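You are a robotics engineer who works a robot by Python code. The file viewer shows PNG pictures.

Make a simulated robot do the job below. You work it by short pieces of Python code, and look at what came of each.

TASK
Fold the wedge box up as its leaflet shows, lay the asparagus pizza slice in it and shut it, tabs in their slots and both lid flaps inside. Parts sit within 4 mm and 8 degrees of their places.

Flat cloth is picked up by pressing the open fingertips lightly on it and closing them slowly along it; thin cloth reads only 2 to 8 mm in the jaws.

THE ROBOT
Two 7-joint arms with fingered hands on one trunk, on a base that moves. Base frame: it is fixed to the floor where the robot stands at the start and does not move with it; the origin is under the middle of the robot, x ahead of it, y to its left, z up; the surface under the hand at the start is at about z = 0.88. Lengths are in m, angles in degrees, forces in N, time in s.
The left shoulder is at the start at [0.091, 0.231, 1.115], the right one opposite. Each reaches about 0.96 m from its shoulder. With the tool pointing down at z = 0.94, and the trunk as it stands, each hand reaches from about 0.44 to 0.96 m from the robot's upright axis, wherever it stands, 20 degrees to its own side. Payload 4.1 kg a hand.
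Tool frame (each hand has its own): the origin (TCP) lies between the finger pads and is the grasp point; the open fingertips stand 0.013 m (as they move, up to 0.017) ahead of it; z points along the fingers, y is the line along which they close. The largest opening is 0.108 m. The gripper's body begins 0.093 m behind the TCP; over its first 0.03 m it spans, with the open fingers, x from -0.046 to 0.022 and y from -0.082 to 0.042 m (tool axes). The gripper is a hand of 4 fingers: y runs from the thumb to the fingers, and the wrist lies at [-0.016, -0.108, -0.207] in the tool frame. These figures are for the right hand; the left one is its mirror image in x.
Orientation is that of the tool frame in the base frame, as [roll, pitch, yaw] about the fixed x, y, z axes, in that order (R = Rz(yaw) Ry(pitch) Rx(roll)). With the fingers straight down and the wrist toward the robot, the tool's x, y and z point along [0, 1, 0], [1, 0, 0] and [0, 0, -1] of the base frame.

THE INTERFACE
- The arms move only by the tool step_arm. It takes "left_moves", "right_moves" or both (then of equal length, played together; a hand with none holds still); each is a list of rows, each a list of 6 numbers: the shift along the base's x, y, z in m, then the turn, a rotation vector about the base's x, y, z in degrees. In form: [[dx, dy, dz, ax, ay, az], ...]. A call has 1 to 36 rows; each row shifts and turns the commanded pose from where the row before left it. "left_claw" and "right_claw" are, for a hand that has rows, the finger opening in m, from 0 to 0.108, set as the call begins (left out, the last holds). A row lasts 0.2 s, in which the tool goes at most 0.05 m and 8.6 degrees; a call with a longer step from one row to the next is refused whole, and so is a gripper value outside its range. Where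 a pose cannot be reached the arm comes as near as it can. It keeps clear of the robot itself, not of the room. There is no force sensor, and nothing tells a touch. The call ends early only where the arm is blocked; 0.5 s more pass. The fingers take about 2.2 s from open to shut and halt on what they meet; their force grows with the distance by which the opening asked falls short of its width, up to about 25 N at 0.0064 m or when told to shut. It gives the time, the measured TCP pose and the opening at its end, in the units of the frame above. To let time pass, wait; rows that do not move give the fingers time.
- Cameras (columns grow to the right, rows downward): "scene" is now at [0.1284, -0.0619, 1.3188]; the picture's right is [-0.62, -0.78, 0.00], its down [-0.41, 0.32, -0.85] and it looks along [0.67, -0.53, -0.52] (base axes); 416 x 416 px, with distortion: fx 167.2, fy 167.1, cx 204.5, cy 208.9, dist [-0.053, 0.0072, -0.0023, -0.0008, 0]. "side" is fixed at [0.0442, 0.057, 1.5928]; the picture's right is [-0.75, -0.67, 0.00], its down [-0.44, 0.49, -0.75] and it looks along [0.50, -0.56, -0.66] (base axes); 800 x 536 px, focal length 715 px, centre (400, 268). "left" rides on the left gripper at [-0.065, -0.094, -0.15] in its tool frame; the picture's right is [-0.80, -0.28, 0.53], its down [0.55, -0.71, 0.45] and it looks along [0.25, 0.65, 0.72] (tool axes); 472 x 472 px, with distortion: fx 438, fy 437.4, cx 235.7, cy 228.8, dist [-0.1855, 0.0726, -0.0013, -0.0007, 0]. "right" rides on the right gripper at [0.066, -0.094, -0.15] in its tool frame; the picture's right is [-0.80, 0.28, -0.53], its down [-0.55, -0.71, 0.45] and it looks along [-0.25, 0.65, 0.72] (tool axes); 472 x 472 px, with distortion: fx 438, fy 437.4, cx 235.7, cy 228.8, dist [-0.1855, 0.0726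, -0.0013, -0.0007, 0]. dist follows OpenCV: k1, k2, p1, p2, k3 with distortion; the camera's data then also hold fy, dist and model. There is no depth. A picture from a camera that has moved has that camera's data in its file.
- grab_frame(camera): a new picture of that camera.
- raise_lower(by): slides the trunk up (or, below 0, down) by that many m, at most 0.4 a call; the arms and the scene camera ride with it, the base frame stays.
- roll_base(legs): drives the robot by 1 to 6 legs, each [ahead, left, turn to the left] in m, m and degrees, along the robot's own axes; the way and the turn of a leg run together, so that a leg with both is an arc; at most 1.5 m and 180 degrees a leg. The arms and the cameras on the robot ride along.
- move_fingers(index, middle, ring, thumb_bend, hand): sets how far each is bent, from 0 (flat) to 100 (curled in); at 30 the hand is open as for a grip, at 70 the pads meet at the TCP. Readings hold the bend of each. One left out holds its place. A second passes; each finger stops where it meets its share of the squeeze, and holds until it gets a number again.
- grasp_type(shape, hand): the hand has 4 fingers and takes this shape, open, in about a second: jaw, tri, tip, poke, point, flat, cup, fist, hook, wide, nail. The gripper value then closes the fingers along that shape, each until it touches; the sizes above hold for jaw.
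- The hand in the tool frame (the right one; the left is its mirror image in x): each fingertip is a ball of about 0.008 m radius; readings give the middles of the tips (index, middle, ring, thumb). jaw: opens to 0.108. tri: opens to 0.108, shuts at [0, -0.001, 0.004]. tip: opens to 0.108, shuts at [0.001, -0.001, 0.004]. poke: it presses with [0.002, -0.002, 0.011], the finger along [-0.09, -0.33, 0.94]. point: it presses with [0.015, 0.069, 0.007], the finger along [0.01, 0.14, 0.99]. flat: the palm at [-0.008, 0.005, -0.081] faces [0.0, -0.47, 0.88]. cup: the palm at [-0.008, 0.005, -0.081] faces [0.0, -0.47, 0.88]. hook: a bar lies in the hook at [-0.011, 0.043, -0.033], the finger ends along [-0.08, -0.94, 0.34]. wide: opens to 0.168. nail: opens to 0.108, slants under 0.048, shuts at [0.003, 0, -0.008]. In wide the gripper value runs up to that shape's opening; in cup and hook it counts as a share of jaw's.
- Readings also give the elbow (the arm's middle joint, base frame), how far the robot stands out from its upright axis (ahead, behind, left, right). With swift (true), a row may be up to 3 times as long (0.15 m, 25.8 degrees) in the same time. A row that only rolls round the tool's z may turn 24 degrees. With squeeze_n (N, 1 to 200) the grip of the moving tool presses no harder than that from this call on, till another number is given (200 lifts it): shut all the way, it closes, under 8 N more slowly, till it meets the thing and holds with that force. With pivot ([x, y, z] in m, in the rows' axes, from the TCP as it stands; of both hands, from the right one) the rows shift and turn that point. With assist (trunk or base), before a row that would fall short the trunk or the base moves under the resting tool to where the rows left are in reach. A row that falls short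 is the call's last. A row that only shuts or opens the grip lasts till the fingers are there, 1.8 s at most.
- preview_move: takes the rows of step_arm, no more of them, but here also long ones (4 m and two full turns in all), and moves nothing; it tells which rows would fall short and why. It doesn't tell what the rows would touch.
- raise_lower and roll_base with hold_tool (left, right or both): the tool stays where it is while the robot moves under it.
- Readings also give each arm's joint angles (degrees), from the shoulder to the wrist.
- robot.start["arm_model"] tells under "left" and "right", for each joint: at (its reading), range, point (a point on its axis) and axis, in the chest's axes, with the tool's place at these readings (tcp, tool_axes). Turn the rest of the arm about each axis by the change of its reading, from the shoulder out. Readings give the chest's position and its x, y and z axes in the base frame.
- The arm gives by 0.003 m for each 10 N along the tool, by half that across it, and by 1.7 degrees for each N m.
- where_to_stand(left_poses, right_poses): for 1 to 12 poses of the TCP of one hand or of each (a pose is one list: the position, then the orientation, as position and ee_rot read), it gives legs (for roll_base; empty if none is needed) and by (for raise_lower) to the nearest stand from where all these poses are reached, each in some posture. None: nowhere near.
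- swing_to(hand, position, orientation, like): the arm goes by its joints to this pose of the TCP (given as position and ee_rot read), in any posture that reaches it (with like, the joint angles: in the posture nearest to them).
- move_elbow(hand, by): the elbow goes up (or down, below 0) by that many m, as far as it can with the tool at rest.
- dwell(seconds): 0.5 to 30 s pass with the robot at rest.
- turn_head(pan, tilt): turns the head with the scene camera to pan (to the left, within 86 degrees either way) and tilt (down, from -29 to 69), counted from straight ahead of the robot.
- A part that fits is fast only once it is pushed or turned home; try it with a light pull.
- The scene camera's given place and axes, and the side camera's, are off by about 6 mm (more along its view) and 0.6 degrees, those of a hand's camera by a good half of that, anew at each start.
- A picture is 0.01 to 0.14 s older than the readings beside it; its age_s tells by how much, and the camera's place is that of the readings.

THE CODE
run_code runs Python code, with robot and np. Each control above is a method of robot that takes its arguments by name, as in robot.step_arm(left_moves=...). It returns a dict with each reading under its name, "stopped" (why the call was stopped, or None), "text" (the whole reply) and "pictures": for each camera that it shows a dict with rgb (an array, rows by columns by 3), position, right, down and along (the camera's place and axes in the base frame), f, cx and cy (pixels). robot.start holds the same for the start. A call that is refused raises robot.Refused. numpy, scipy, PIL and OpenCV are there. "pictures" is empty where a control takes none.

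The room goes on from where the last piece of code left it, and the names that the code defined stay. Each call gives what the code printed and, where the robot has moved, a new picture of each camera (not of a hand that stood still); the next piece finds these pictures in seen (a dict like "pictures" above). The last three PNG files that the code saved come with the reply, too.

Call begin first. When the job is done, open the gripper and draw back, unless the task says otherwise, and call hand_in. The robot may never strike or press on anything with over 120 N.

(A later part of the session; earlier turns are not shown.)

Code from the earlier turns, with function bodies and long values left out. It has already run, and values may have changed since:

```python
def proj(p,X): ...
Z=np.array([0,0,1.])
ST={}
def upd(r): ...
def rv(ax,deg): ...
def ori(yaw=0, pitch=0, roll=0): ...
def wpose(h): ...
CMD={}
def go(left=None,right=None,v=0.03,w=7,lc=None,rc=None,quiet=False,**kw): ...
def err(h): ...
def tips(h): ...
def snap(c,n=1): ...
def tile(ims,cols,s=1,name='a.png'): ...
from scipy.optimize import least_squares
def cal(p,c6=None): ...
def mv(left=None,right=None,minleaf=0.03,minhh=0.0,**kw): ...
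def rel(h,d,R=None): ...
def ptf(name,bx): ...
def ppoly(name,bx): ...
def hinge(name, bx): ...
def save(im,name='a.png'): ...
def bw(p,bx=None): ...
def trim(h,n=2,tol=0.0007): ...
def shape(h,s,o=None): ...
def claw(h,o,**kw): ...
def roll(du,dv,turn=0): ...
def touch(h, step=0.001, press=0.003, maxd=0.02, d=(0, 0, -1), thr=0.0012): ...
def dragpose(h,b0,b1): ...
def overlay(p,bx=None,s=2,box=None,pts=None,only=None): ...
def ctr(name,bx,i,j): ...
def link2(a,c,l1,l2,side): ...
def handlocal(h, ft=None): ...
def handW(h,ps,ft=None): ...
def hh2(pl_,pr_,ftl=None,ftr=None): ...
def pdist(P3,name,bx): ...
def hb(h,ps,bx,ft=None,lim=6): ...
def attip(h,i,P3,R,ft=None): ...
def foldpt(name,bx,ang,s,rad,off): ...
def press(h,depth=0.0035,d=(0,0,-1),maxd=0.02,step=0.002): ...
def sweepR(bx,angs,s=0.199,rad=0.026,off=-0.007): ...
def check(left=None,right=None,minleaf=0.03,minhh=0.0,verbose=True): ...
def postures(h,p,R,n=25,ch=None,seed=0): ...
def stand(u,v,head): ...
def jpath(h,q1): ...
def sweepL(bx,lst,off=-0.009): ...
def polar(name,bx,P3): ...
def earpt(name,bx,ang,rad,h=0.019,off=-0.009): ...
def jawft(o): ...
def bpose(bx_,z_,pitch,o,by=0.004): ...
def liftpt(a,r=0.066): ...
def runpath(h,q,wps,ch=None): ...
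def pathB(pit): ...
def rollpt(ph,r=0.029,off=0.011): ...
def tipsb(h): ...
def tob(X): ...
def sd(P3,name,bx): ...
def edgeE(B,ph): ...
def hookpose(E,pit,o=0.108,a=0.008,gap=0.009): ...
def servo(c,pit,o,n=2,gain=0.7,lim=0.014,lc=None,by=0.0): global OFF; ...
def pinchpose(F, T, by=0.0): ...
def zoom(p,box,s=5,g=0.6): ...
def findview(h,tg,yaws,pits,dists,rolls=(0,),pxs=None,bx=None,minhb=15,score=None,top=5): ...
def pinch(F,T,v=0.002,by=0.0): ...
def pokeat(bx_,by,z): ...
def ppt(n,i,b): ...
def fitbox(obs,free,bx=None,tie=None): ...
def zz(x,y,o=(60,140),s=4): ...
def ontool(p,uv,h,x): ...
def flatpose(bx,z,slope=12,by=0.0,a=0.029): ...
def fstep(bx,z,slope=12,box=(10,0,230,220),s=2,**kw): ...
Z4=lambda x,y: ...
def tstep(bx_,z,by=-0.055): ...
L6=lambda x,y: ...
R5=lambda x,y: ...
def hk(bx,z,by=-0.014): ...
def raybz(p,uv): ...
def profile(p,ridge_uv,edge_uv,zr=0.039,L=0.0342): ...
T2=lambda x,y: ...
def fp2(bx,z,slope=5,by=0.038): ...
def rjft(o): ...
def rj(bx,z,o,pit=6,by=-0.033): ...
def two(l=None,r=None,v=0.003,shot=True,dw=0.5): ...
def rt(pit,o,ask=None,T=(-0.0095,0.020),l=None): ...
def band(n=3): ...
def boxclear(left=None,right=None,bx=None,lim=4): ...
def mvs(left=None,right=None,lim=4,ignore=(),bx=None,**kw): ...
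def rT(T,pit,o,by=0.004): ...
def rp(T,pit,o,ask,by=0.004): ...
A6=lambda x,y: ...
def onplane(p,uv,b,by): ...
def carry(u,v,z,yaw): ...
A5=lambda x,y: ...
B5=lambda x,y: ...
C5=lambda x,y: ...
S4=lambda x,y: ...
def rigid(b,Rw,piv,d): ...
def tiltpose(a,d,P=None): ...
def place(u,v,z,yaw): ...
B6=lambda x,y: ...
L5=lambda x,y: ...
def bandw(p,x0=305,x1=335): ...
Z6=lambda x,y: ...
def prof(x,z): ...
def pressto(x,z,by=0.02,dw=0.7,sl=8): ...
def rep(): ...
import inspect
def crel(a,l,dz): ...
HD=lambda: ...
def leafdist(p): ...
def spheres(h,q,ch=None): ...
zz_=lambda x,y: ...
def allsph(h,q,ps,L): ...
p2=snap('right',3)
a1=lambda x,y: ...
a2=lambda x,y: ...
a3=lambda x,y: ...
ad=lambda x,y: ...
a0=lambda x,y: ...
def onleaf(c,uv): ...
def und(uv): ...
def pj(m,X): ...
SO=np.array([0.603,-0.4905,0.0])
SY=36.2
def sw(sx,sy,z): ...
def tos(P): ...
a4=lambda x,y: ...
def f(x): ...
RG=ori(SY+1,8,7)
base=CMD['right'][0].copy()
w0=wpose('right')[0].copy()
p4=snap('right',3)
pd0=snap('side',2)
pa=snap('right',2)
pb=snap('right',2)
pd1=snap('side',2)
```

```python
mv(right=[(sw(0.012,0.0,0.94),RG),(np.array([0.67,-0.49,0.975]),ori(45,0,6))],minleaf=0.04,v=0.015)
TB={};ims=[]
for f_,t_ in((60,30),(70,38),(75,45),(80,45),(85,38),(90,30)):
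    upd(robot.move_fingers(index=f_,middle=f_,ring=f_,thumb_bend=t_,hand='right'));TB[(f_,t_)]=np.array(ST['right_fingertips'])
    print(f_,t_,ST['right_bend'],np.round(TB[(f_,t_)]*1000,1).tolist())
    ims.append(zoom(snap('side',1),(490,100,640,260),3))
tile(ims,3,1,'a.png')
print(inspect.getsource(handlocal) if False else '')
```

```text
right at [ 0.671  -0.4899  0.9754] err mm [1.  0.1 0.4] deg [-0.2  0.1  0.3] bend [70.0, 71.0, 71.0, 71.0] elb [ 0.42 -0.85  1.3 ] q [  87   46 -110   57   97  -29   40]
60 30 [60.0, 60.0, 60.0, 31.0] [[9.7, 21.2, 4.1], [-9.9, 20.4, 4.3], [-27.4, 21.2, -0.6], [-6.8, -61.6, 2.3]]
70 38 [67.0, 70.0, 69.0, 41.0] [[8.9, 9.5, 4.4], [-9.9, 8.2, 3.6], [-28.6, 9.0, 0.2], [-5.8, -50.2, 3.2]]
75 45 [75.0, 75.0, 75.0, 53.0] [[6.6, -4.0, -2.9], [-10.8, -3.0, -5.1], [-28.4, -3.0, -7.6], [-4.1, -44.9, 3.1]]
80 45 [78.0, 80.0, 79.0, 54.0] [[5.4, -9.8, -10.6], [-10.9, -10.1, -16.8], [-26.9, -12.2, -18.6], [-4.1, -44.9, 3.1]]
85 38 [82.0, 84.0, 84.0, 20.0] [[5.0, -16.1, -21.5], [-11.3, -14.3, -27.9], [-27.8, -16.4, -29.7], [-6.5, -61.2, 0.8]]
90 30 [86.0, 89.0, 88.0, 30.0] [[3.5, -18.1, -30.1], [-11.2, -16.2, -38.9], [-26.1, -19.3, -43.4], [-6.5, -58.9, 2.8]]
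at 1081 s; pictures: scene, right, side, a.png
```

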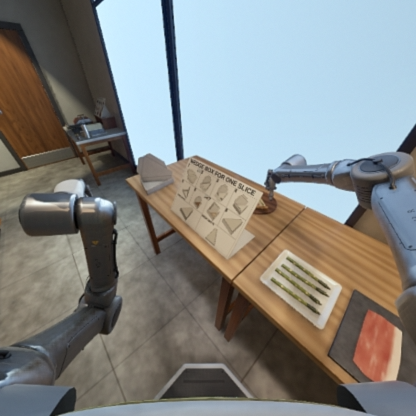

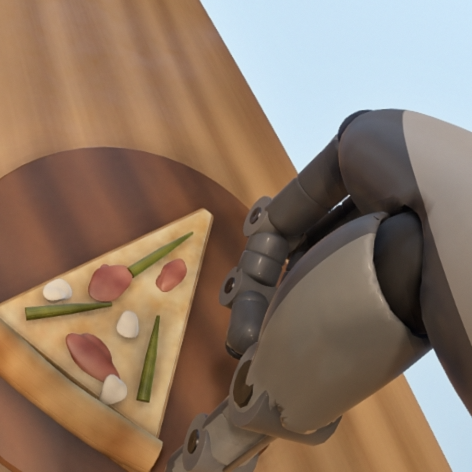

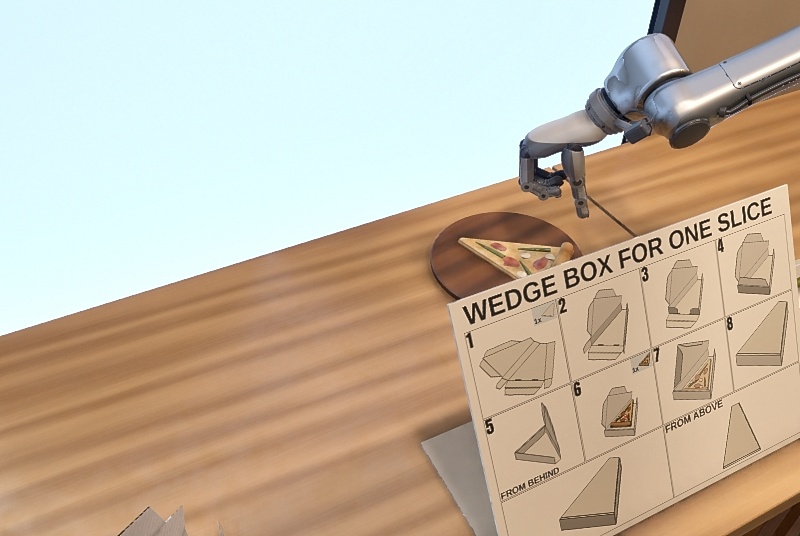

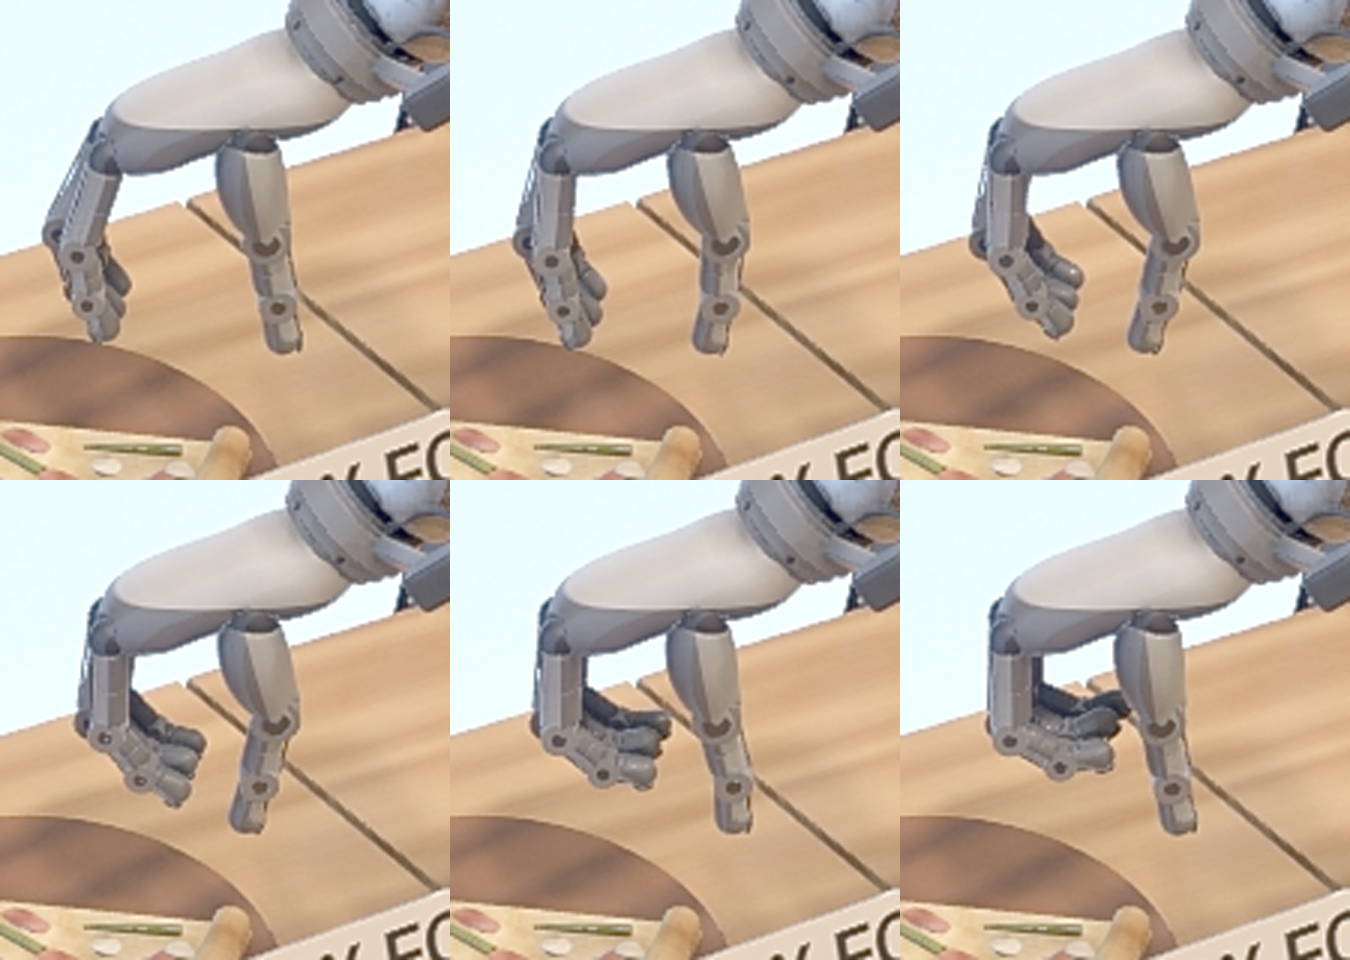

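```python
upd(robot.move_fingers(index=75,middle=75,ring=75,thumb_bend=38,hand='right'))
upd(robot.move_fingers(index=75,middle=75,ring=75,thumb_bend=38,hand='right'))
print(ST['right_bend'],np.round(np.array(ST['right_fingertips'])*1000,1).tolist())
RG=ori(SY+1,4,6)
mv(right=[attip('right',1,sw(0.03,-0.03,0.96),RG)],minleaf=0.04,v=0.015)
p5=snap('right',3)
SF=np.array([(0.1366,-0.0022,0.9035),(0.0622,0.0071,0.9035),(0.0737,-0.0169,0.9035),(0,0.059,0.8995),(0.0157,0.0544,0.9095),(0.1628,0,0.8995)])
save(overlay(p5,None,3,pts=np.array([sw(*x) for x in SF]))[300:1300,:1000],'a.png')
```

```text
[79.0, 79.0, 78.0, 37.0] [[5.2, -11.0, -14.5], [-11.7, -6.9, -16.5], [-28.3, -7.4, -17.9], [-8.6, -63.0, 1.7]]
right at [ 0.6428 -0.4822  0.9449] err mm [-0.4 -0.6 -0.4] deg [-0.4 -0.1  0.1] bend [76.0, 76.0, 75.0, 42.0] elb [ 0.42 -0.86  1.3 ] q [  87   47 -120   68   62  -24   86]
at 1085 s; pictures: scene, right, side, a.png
```

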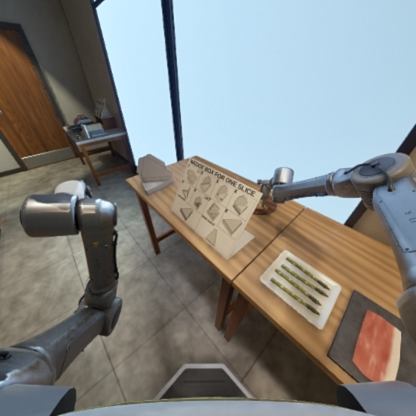

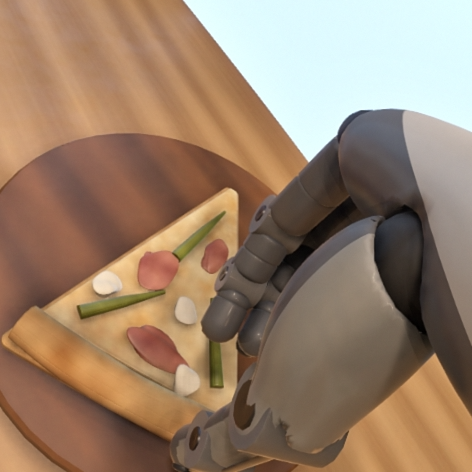

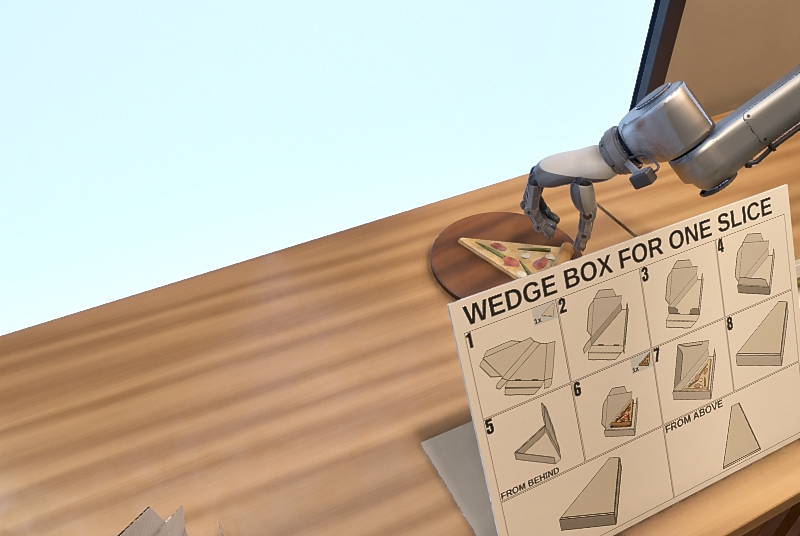

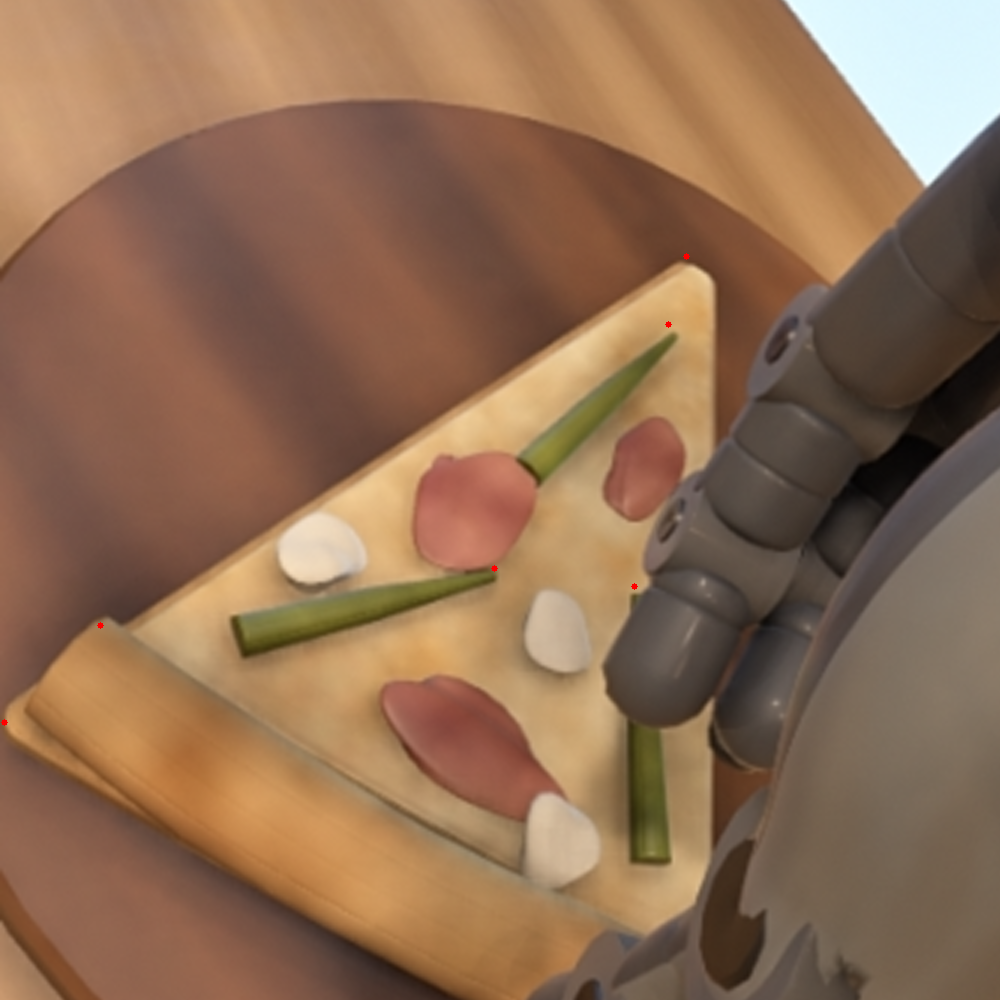

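```python
mv(right=p2['tool'],minleaf=0.04,v=0.015)
p6=snap('right',4)
tile([zoom(p2,(0,120,240,420),3),zoom(p6,(0,120,240,420),3)],2,1,'a.png')
save(zoom(p5,(0,280,230,450),6),'b.png')
```

```text
right at [ 0.6355 -0.532   0.9428] err mm [-1.3 -0.5 -1.5] deg [-0.1 -0.4  0.1] bend [75.0, 75.0, 75.0, 42.0] elb [ 0.45 -0.94  1.28] q [  80   58 -111   81   36  -29  103]
at 1086 s; pictures: scene, right, side, a.png, b.png
```

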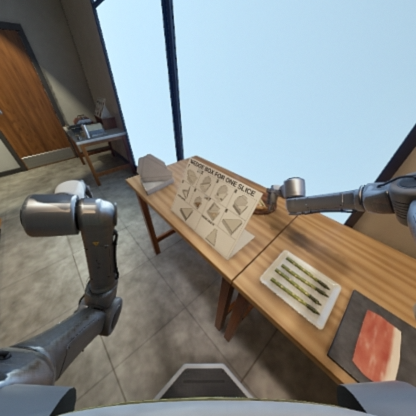

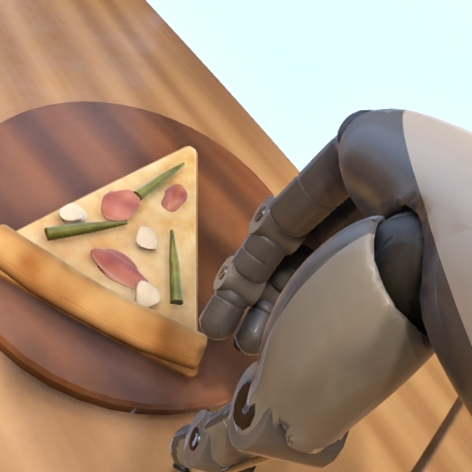

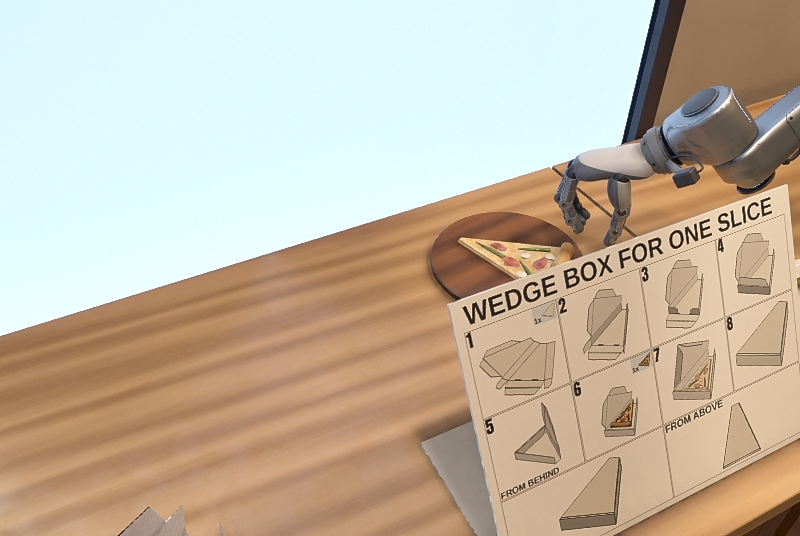

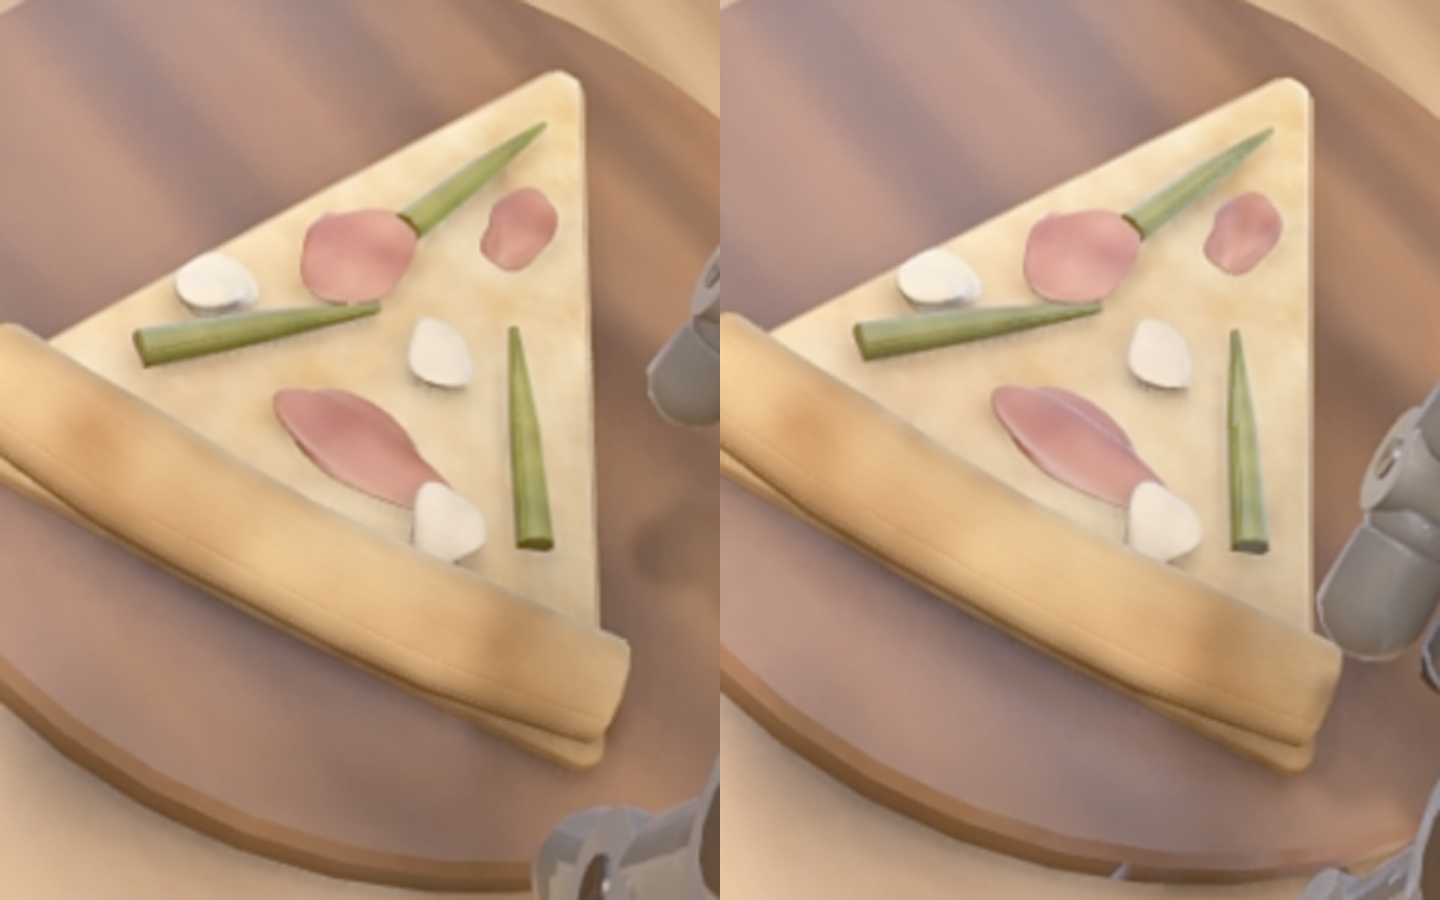

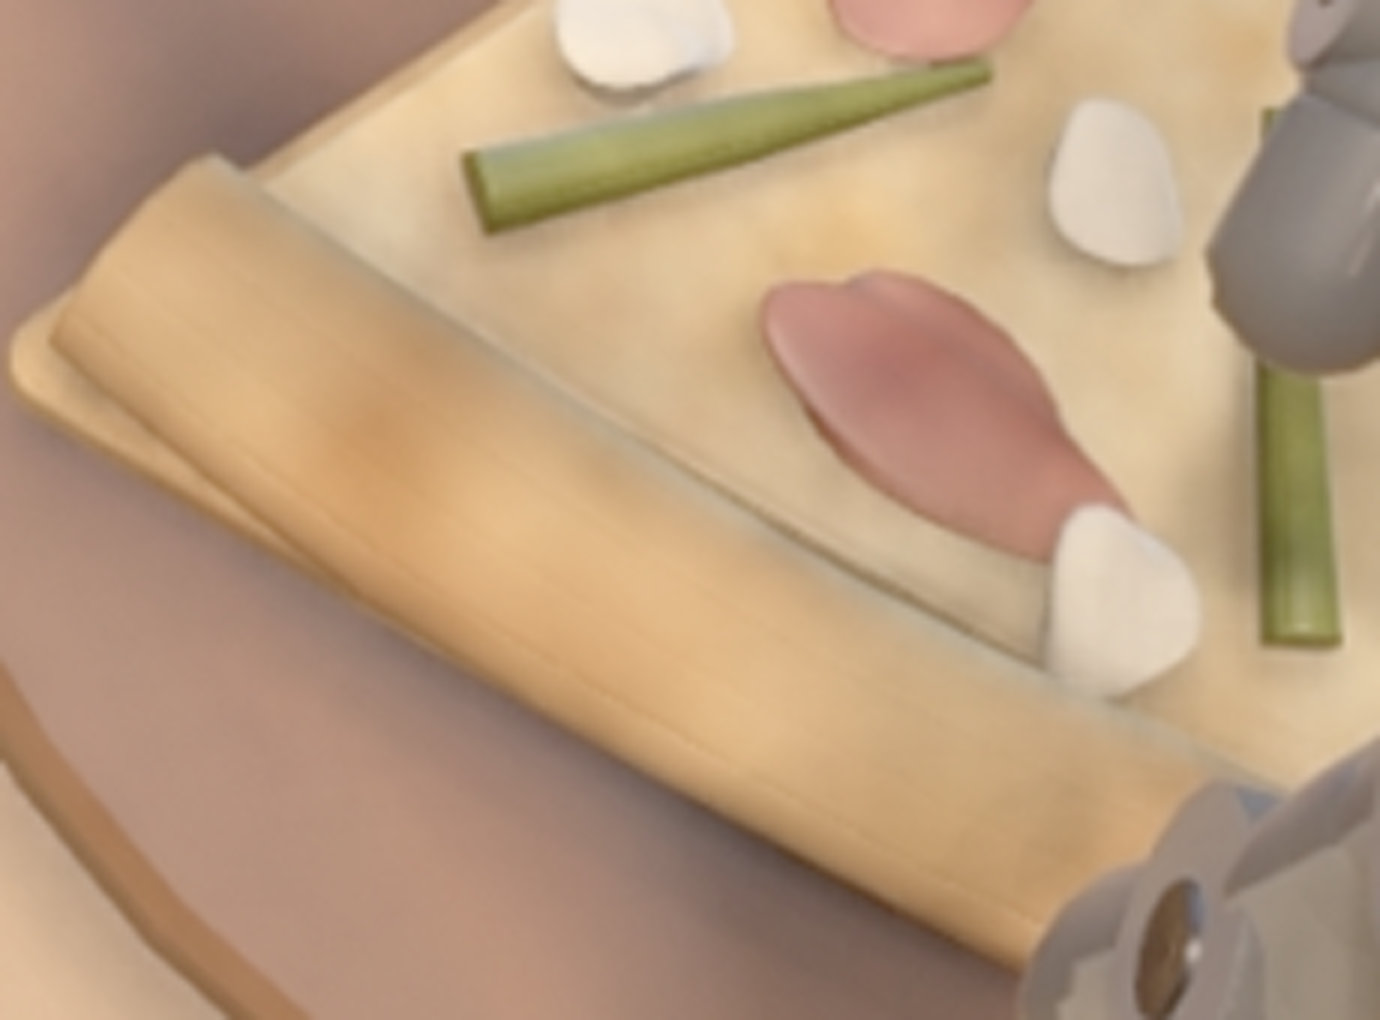

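```python
def fitslice(obs,x0):
    def P(x,s): return np.r_[x[:2],0]+rv(Z,x[2]).apply([s[0],s[1],0])+[0,0,s[2]]
    s=least_squares(lambda x:np.concatenate([proj(c,np.array([P(x,SF[i])]))[0]-np.array(uv) for c,i,uv in obs]),x0,x_scale=[.001,.001,1]);print(s.x,np.round(s.fun,1));return s.x
c5,c6=cal(p5),cal(p6);a5=lambda x,y:zz(x,y+300,(0,0),3)
x=fitslice([(c6,0,a3(1273,130)),(c6,1,a3(1101,308)),(c6,2,a3(1235,330)),(c6,4,a3(730,313)),(c5,0,a5(676,335)),(c5,1,a5(496,576)),(c5,2,a5(634,596)),(c5,4,a5(106,618))],[*SO[:2],SY])
SO=np.r_[x[:2],0];SY=x[2]
print(ST['right_bend'],np.round(np.array(ST['right_fingertips'])*1000,1).tolist())
RG=ori(SY+0.5,4,6)
mv(right=[attip('right',1,sw(0.027,-0.007,0.945),RG),attip('right',1,sw(0.027,-0.007,0.918),RG)],minleaf=0.04,v=0.012);trim('right')
print(tos(tips('right')))
```

```text
[ 0.6016 -0.4903 34.6472] [ 0.5 -0.6  0.4 -0.9  0.2  0.2  0.6 -0.3  0.7 -0.2 -0.  -0.6  0.9  0.  -2.2  1.1]
[75.0, 75.0, 75.0, 42.0] [[4.3, -4.8, -3.4], [-10.2, -2.8, -6.5], [-28.0, -3.7, -10.6], [-6.1, -51.0, 3.5]]
right at [ 0.6231 -0.4709  0.9127] err mm [-1.  -0.8 -0.1] deg [-0.2 -0.1  0.1] bend [75.0, 75.0, 75.0, 42.0] elb [ 0.42 -0.85  1.27] q [  84   44 -118   68   54  -26   95]
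[[ 0.0254  0.0077  0.9162]
 [ 0.0274 -0.007   0.9179]
 [ 0.0266 -0.0251  0.9201]
 [-0.02   -0.0024  0.9051]]
at 1090 s; pictures: scene, right, side
```

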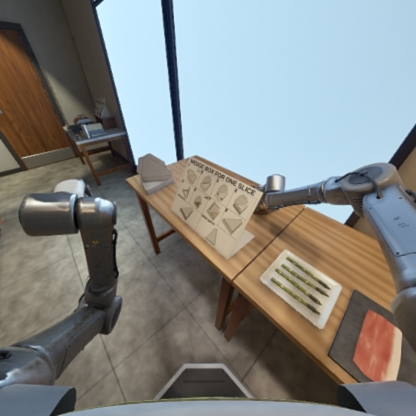

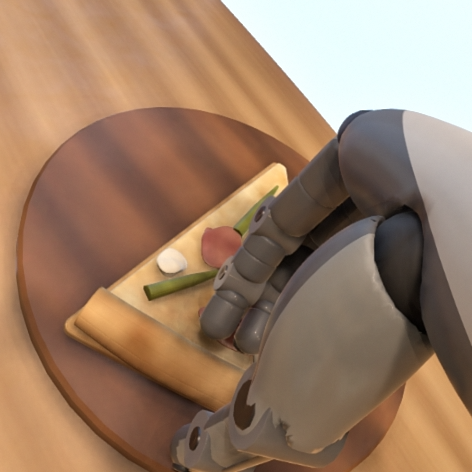

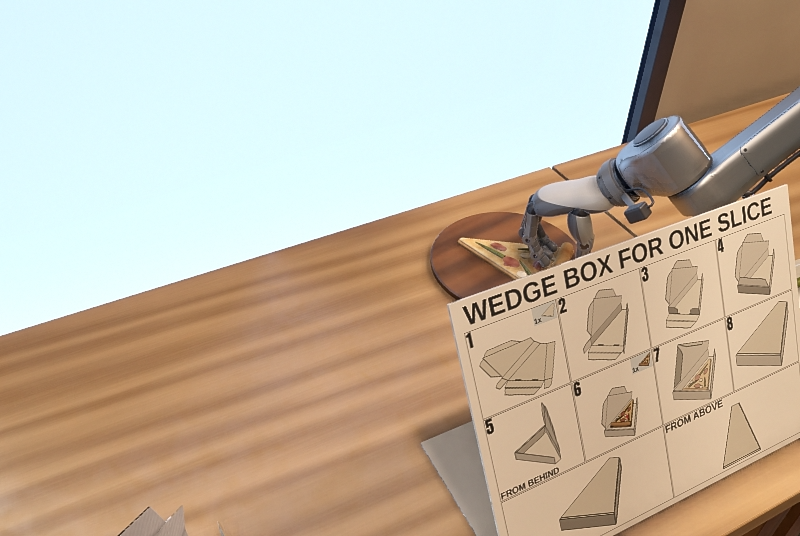

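```python
RG=ori(SY+0.5,1.5,11)
go(right=attip('right',1,sw(0.025,-0.005,0.916),RG),v=0.005);trim('right');print(tos(tips('right')))
base=CMD['right'][0].copy();w0=wpose('right')[0].copy()
for dz in (0.003,0.005,0.007,0.009,0.011):
    go(right=(base-[0,0,dz],CMD['right'][1]),v=0.003,quiet=True)
    lag=(wpose('right')[0]-w0)[2]+dz
    print(dz,round(lag*1000,1),ST['right_bend'],np.round(tos(tips('right'))[:,2],4))
    if lag>0.0017 and dz>0.004: break
print(tos(tips('right')))
p4=snap('right',3);save(zoom(p4,(60,130,330,470),3.5),'a.png')
```

```text
right at [ 0.6225 -0.4684  0.9118] err mm [1.6 0.9 0.2] deg [-0.2  0.  -0.3] bend [75.0, 75.0, 75.0, 42.0] elb [ 0.42 -0.85  1.27] q [  84   45 -118   66   63  -22   90]
[[ 0.0235  0.0111  0.9149]
 [ 0.0256 -0.0037  0.9153]
 [ 0.0256 -0.022   0.9152]
 [-0.0224  0.0018  0.905 ]]
0.003 -0.8 [75.0, 75.0, 75.0, 42.0] [0.9111 0.9114 0.9113 0.9012]
0.005 1.7 [75.0, 75.0, 75.0, 42.0] [0.9116 0.9119 0.9118 0.9017]
0.007 3.0 [75.0, 75.0, 75.0, 42.0] [0.9109 0.9113 0.9112 0.901 ]
[[ 0.0235  0.0106  0.9109]
 [ 0.0256 -0.0042  0.9113]
 [ 0.0255 -0.0225  0.9112]
 [-0.0224  0.0013  0.901 ]]
at 1094 s; pictures: scene, right, side, a.png
```

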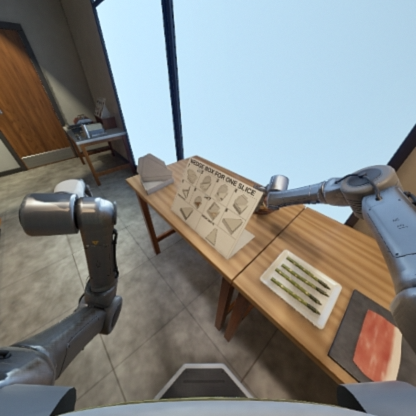

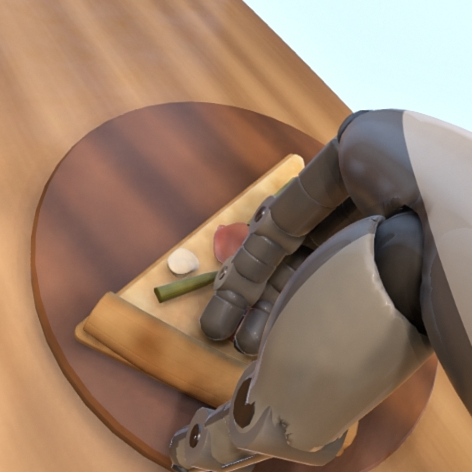

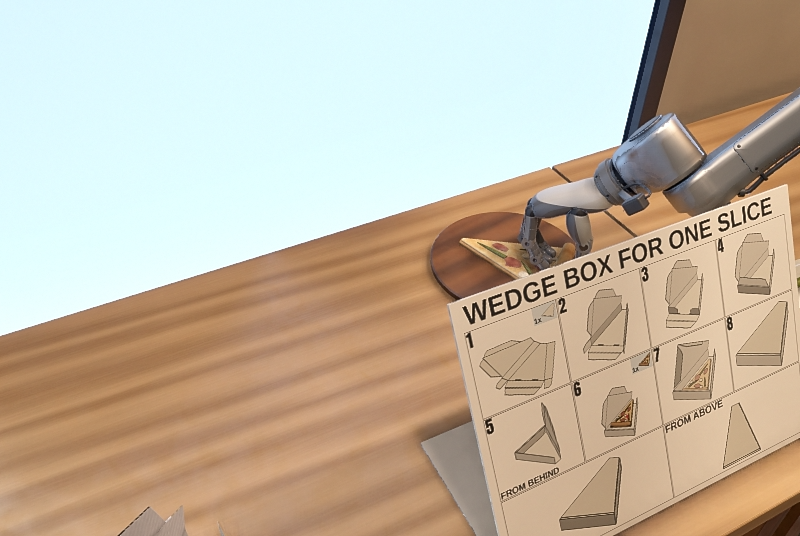

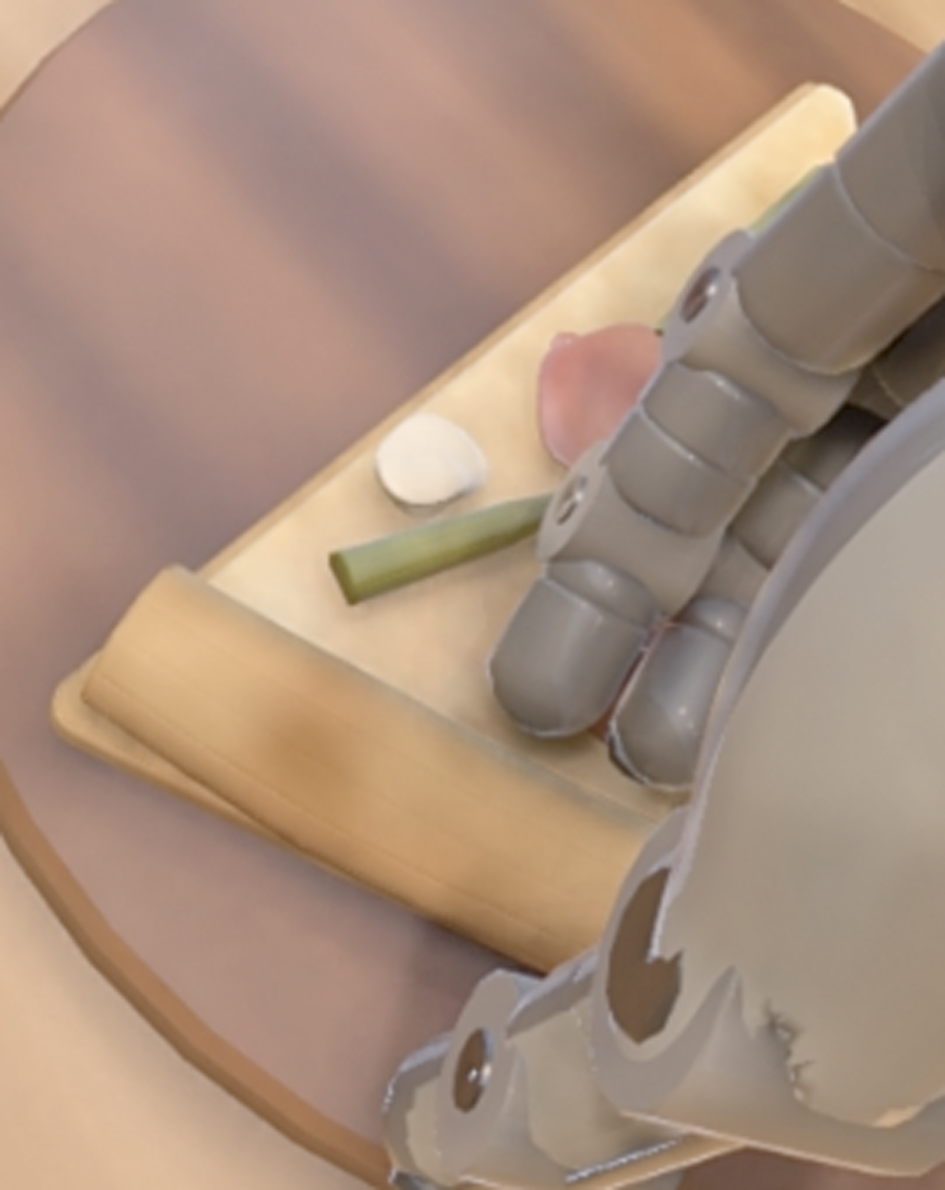

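```python
go(right=(base-[0,0,0.0035],CMD['right'][1]),v=0.003,quiet=True,squeeze_n=14)
print(tos(tips('right')))
for i in range(2):
    upd(robot.move_fingers(thumb_bend=66,hand='right'));print(ST['right_bend'],ST['right_opening']);print(tos(tips('right')))
p4=snap('right',3);save(zoom(p4,(60,130,330,470),3.5),'a.png')
```

```text
[[ 0.0248  0.0133  0.9115]
 [ 0.0258 -0.0041  0.9115]
 [ 0.0258 -0.0223  0.9114]
 [-0.0277  0.0008  0.9021]]
[75.0, 74.0, 74.0, 70.0] 0.0189
[[ 0.0256  0.0135  0.9141]
 [ 0.0264 -0.0043  0.9122]
 [ 0.026  -0.021   0.9121]
 [-0.0058  0.0053  0.9026]]
[75.0, 75.0, 75.0, 55.0] 0.0227
[[ 0.0239  0.0095  0.9124]
 [ 0.0258 -0.0049  0.9103]
 [ 0.0255 -0.0216  0.9102]
 [-0.0118  0.003   0.9029]]
at 1098 s; pictures: scene, right, side, a.png
```

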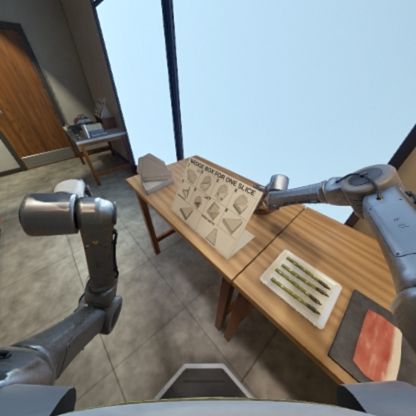

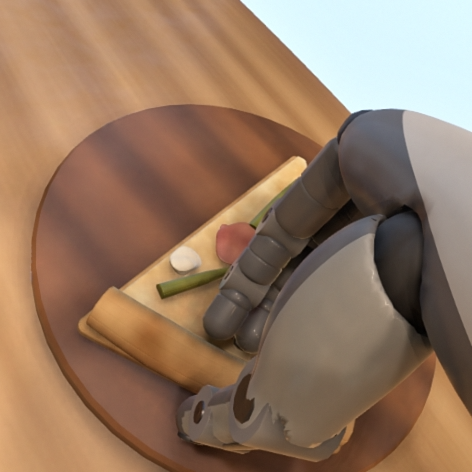

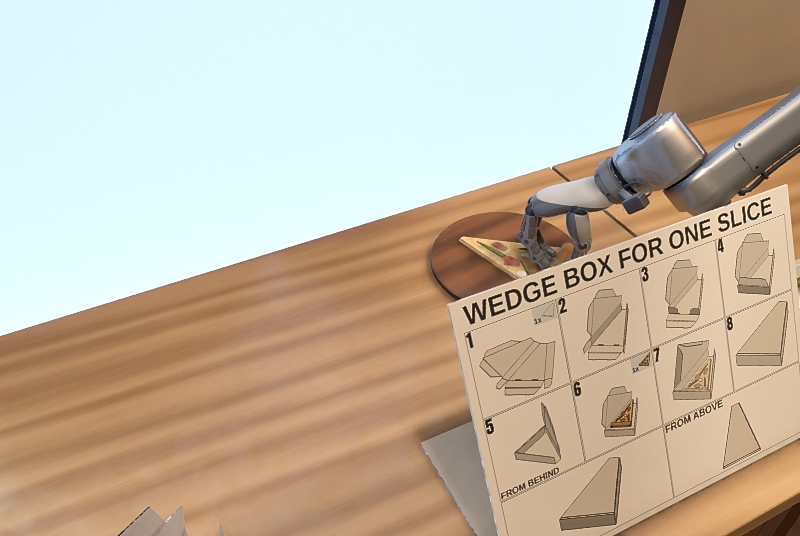

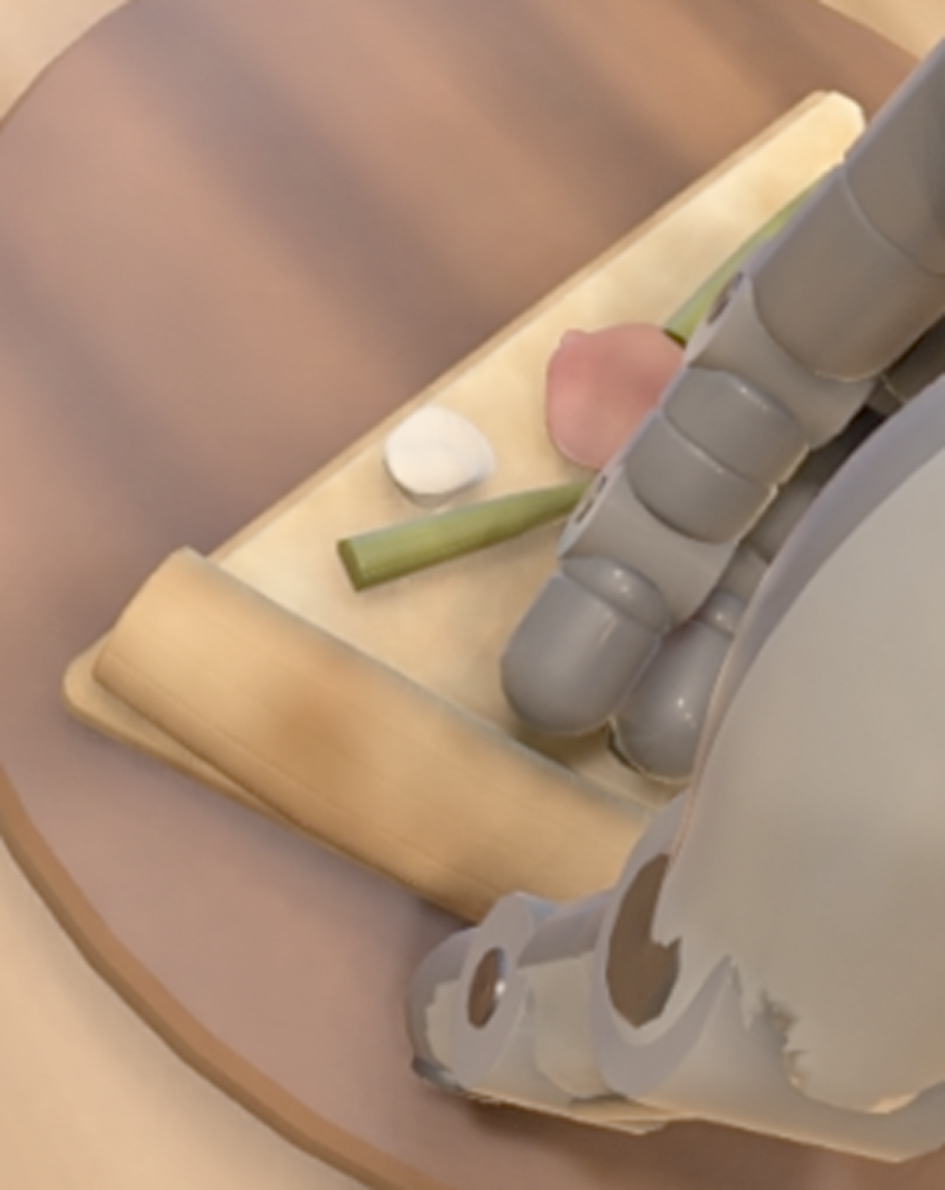

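```python
for i in range(3):
    upd(robot.dwell(seconds=0.7));print(ST['right_bend'],ST['right_opening'],np.round(tos(tips('right'))[:,[0,2]]*1000,1).tolist())
pa=snap('right',2);pd0=snap('side',2)
go(right=rel('right',[0,0,0.008]),v=0.002,quiet=True);print(ST['right_bend'],ST['right_opening'],np.round(tos(tips('right'))[:,[0,2]]*1000,1).tolist())
pb=snap('right',2);pd1=snap('side',2)
tile([zoom(x,(60,130,330,470),2.5) for x in(pa,pb)],2,1,'a.png')
tile([zoom(x,(420,195,620,305),6) for x in(pd0,pd1)],1,1,'b.png')
```

```text
[75.0, 75.0, 75.0, 55.0] 0.0224 [[23.9, 912.5], [25.8, 910.4], [25.5, 910.3], [-11.8, 903.0]]
[75.0, 75.0, 75.0, 55.0] 0.0224 [[23.9, 912.5], [25.8, 910.4], [25.5, 910.3], [-11.8, 903.0]]
[75.0, 75.0, 75.0, 55.0] 0.0224 [[23.9, 912.5], [25.8, 910.4], [25.5, 910.3], [-11.8, 903.0]]
[75.0, 74.0, 74.0, 59.0] 0.0102 [[21.8, 922.3], [27.1, 918.8], [24.7, 920.3], [-0.1, 911.7]]
at 1101 s; pictures: scene, right, side, a.png, b.png
```

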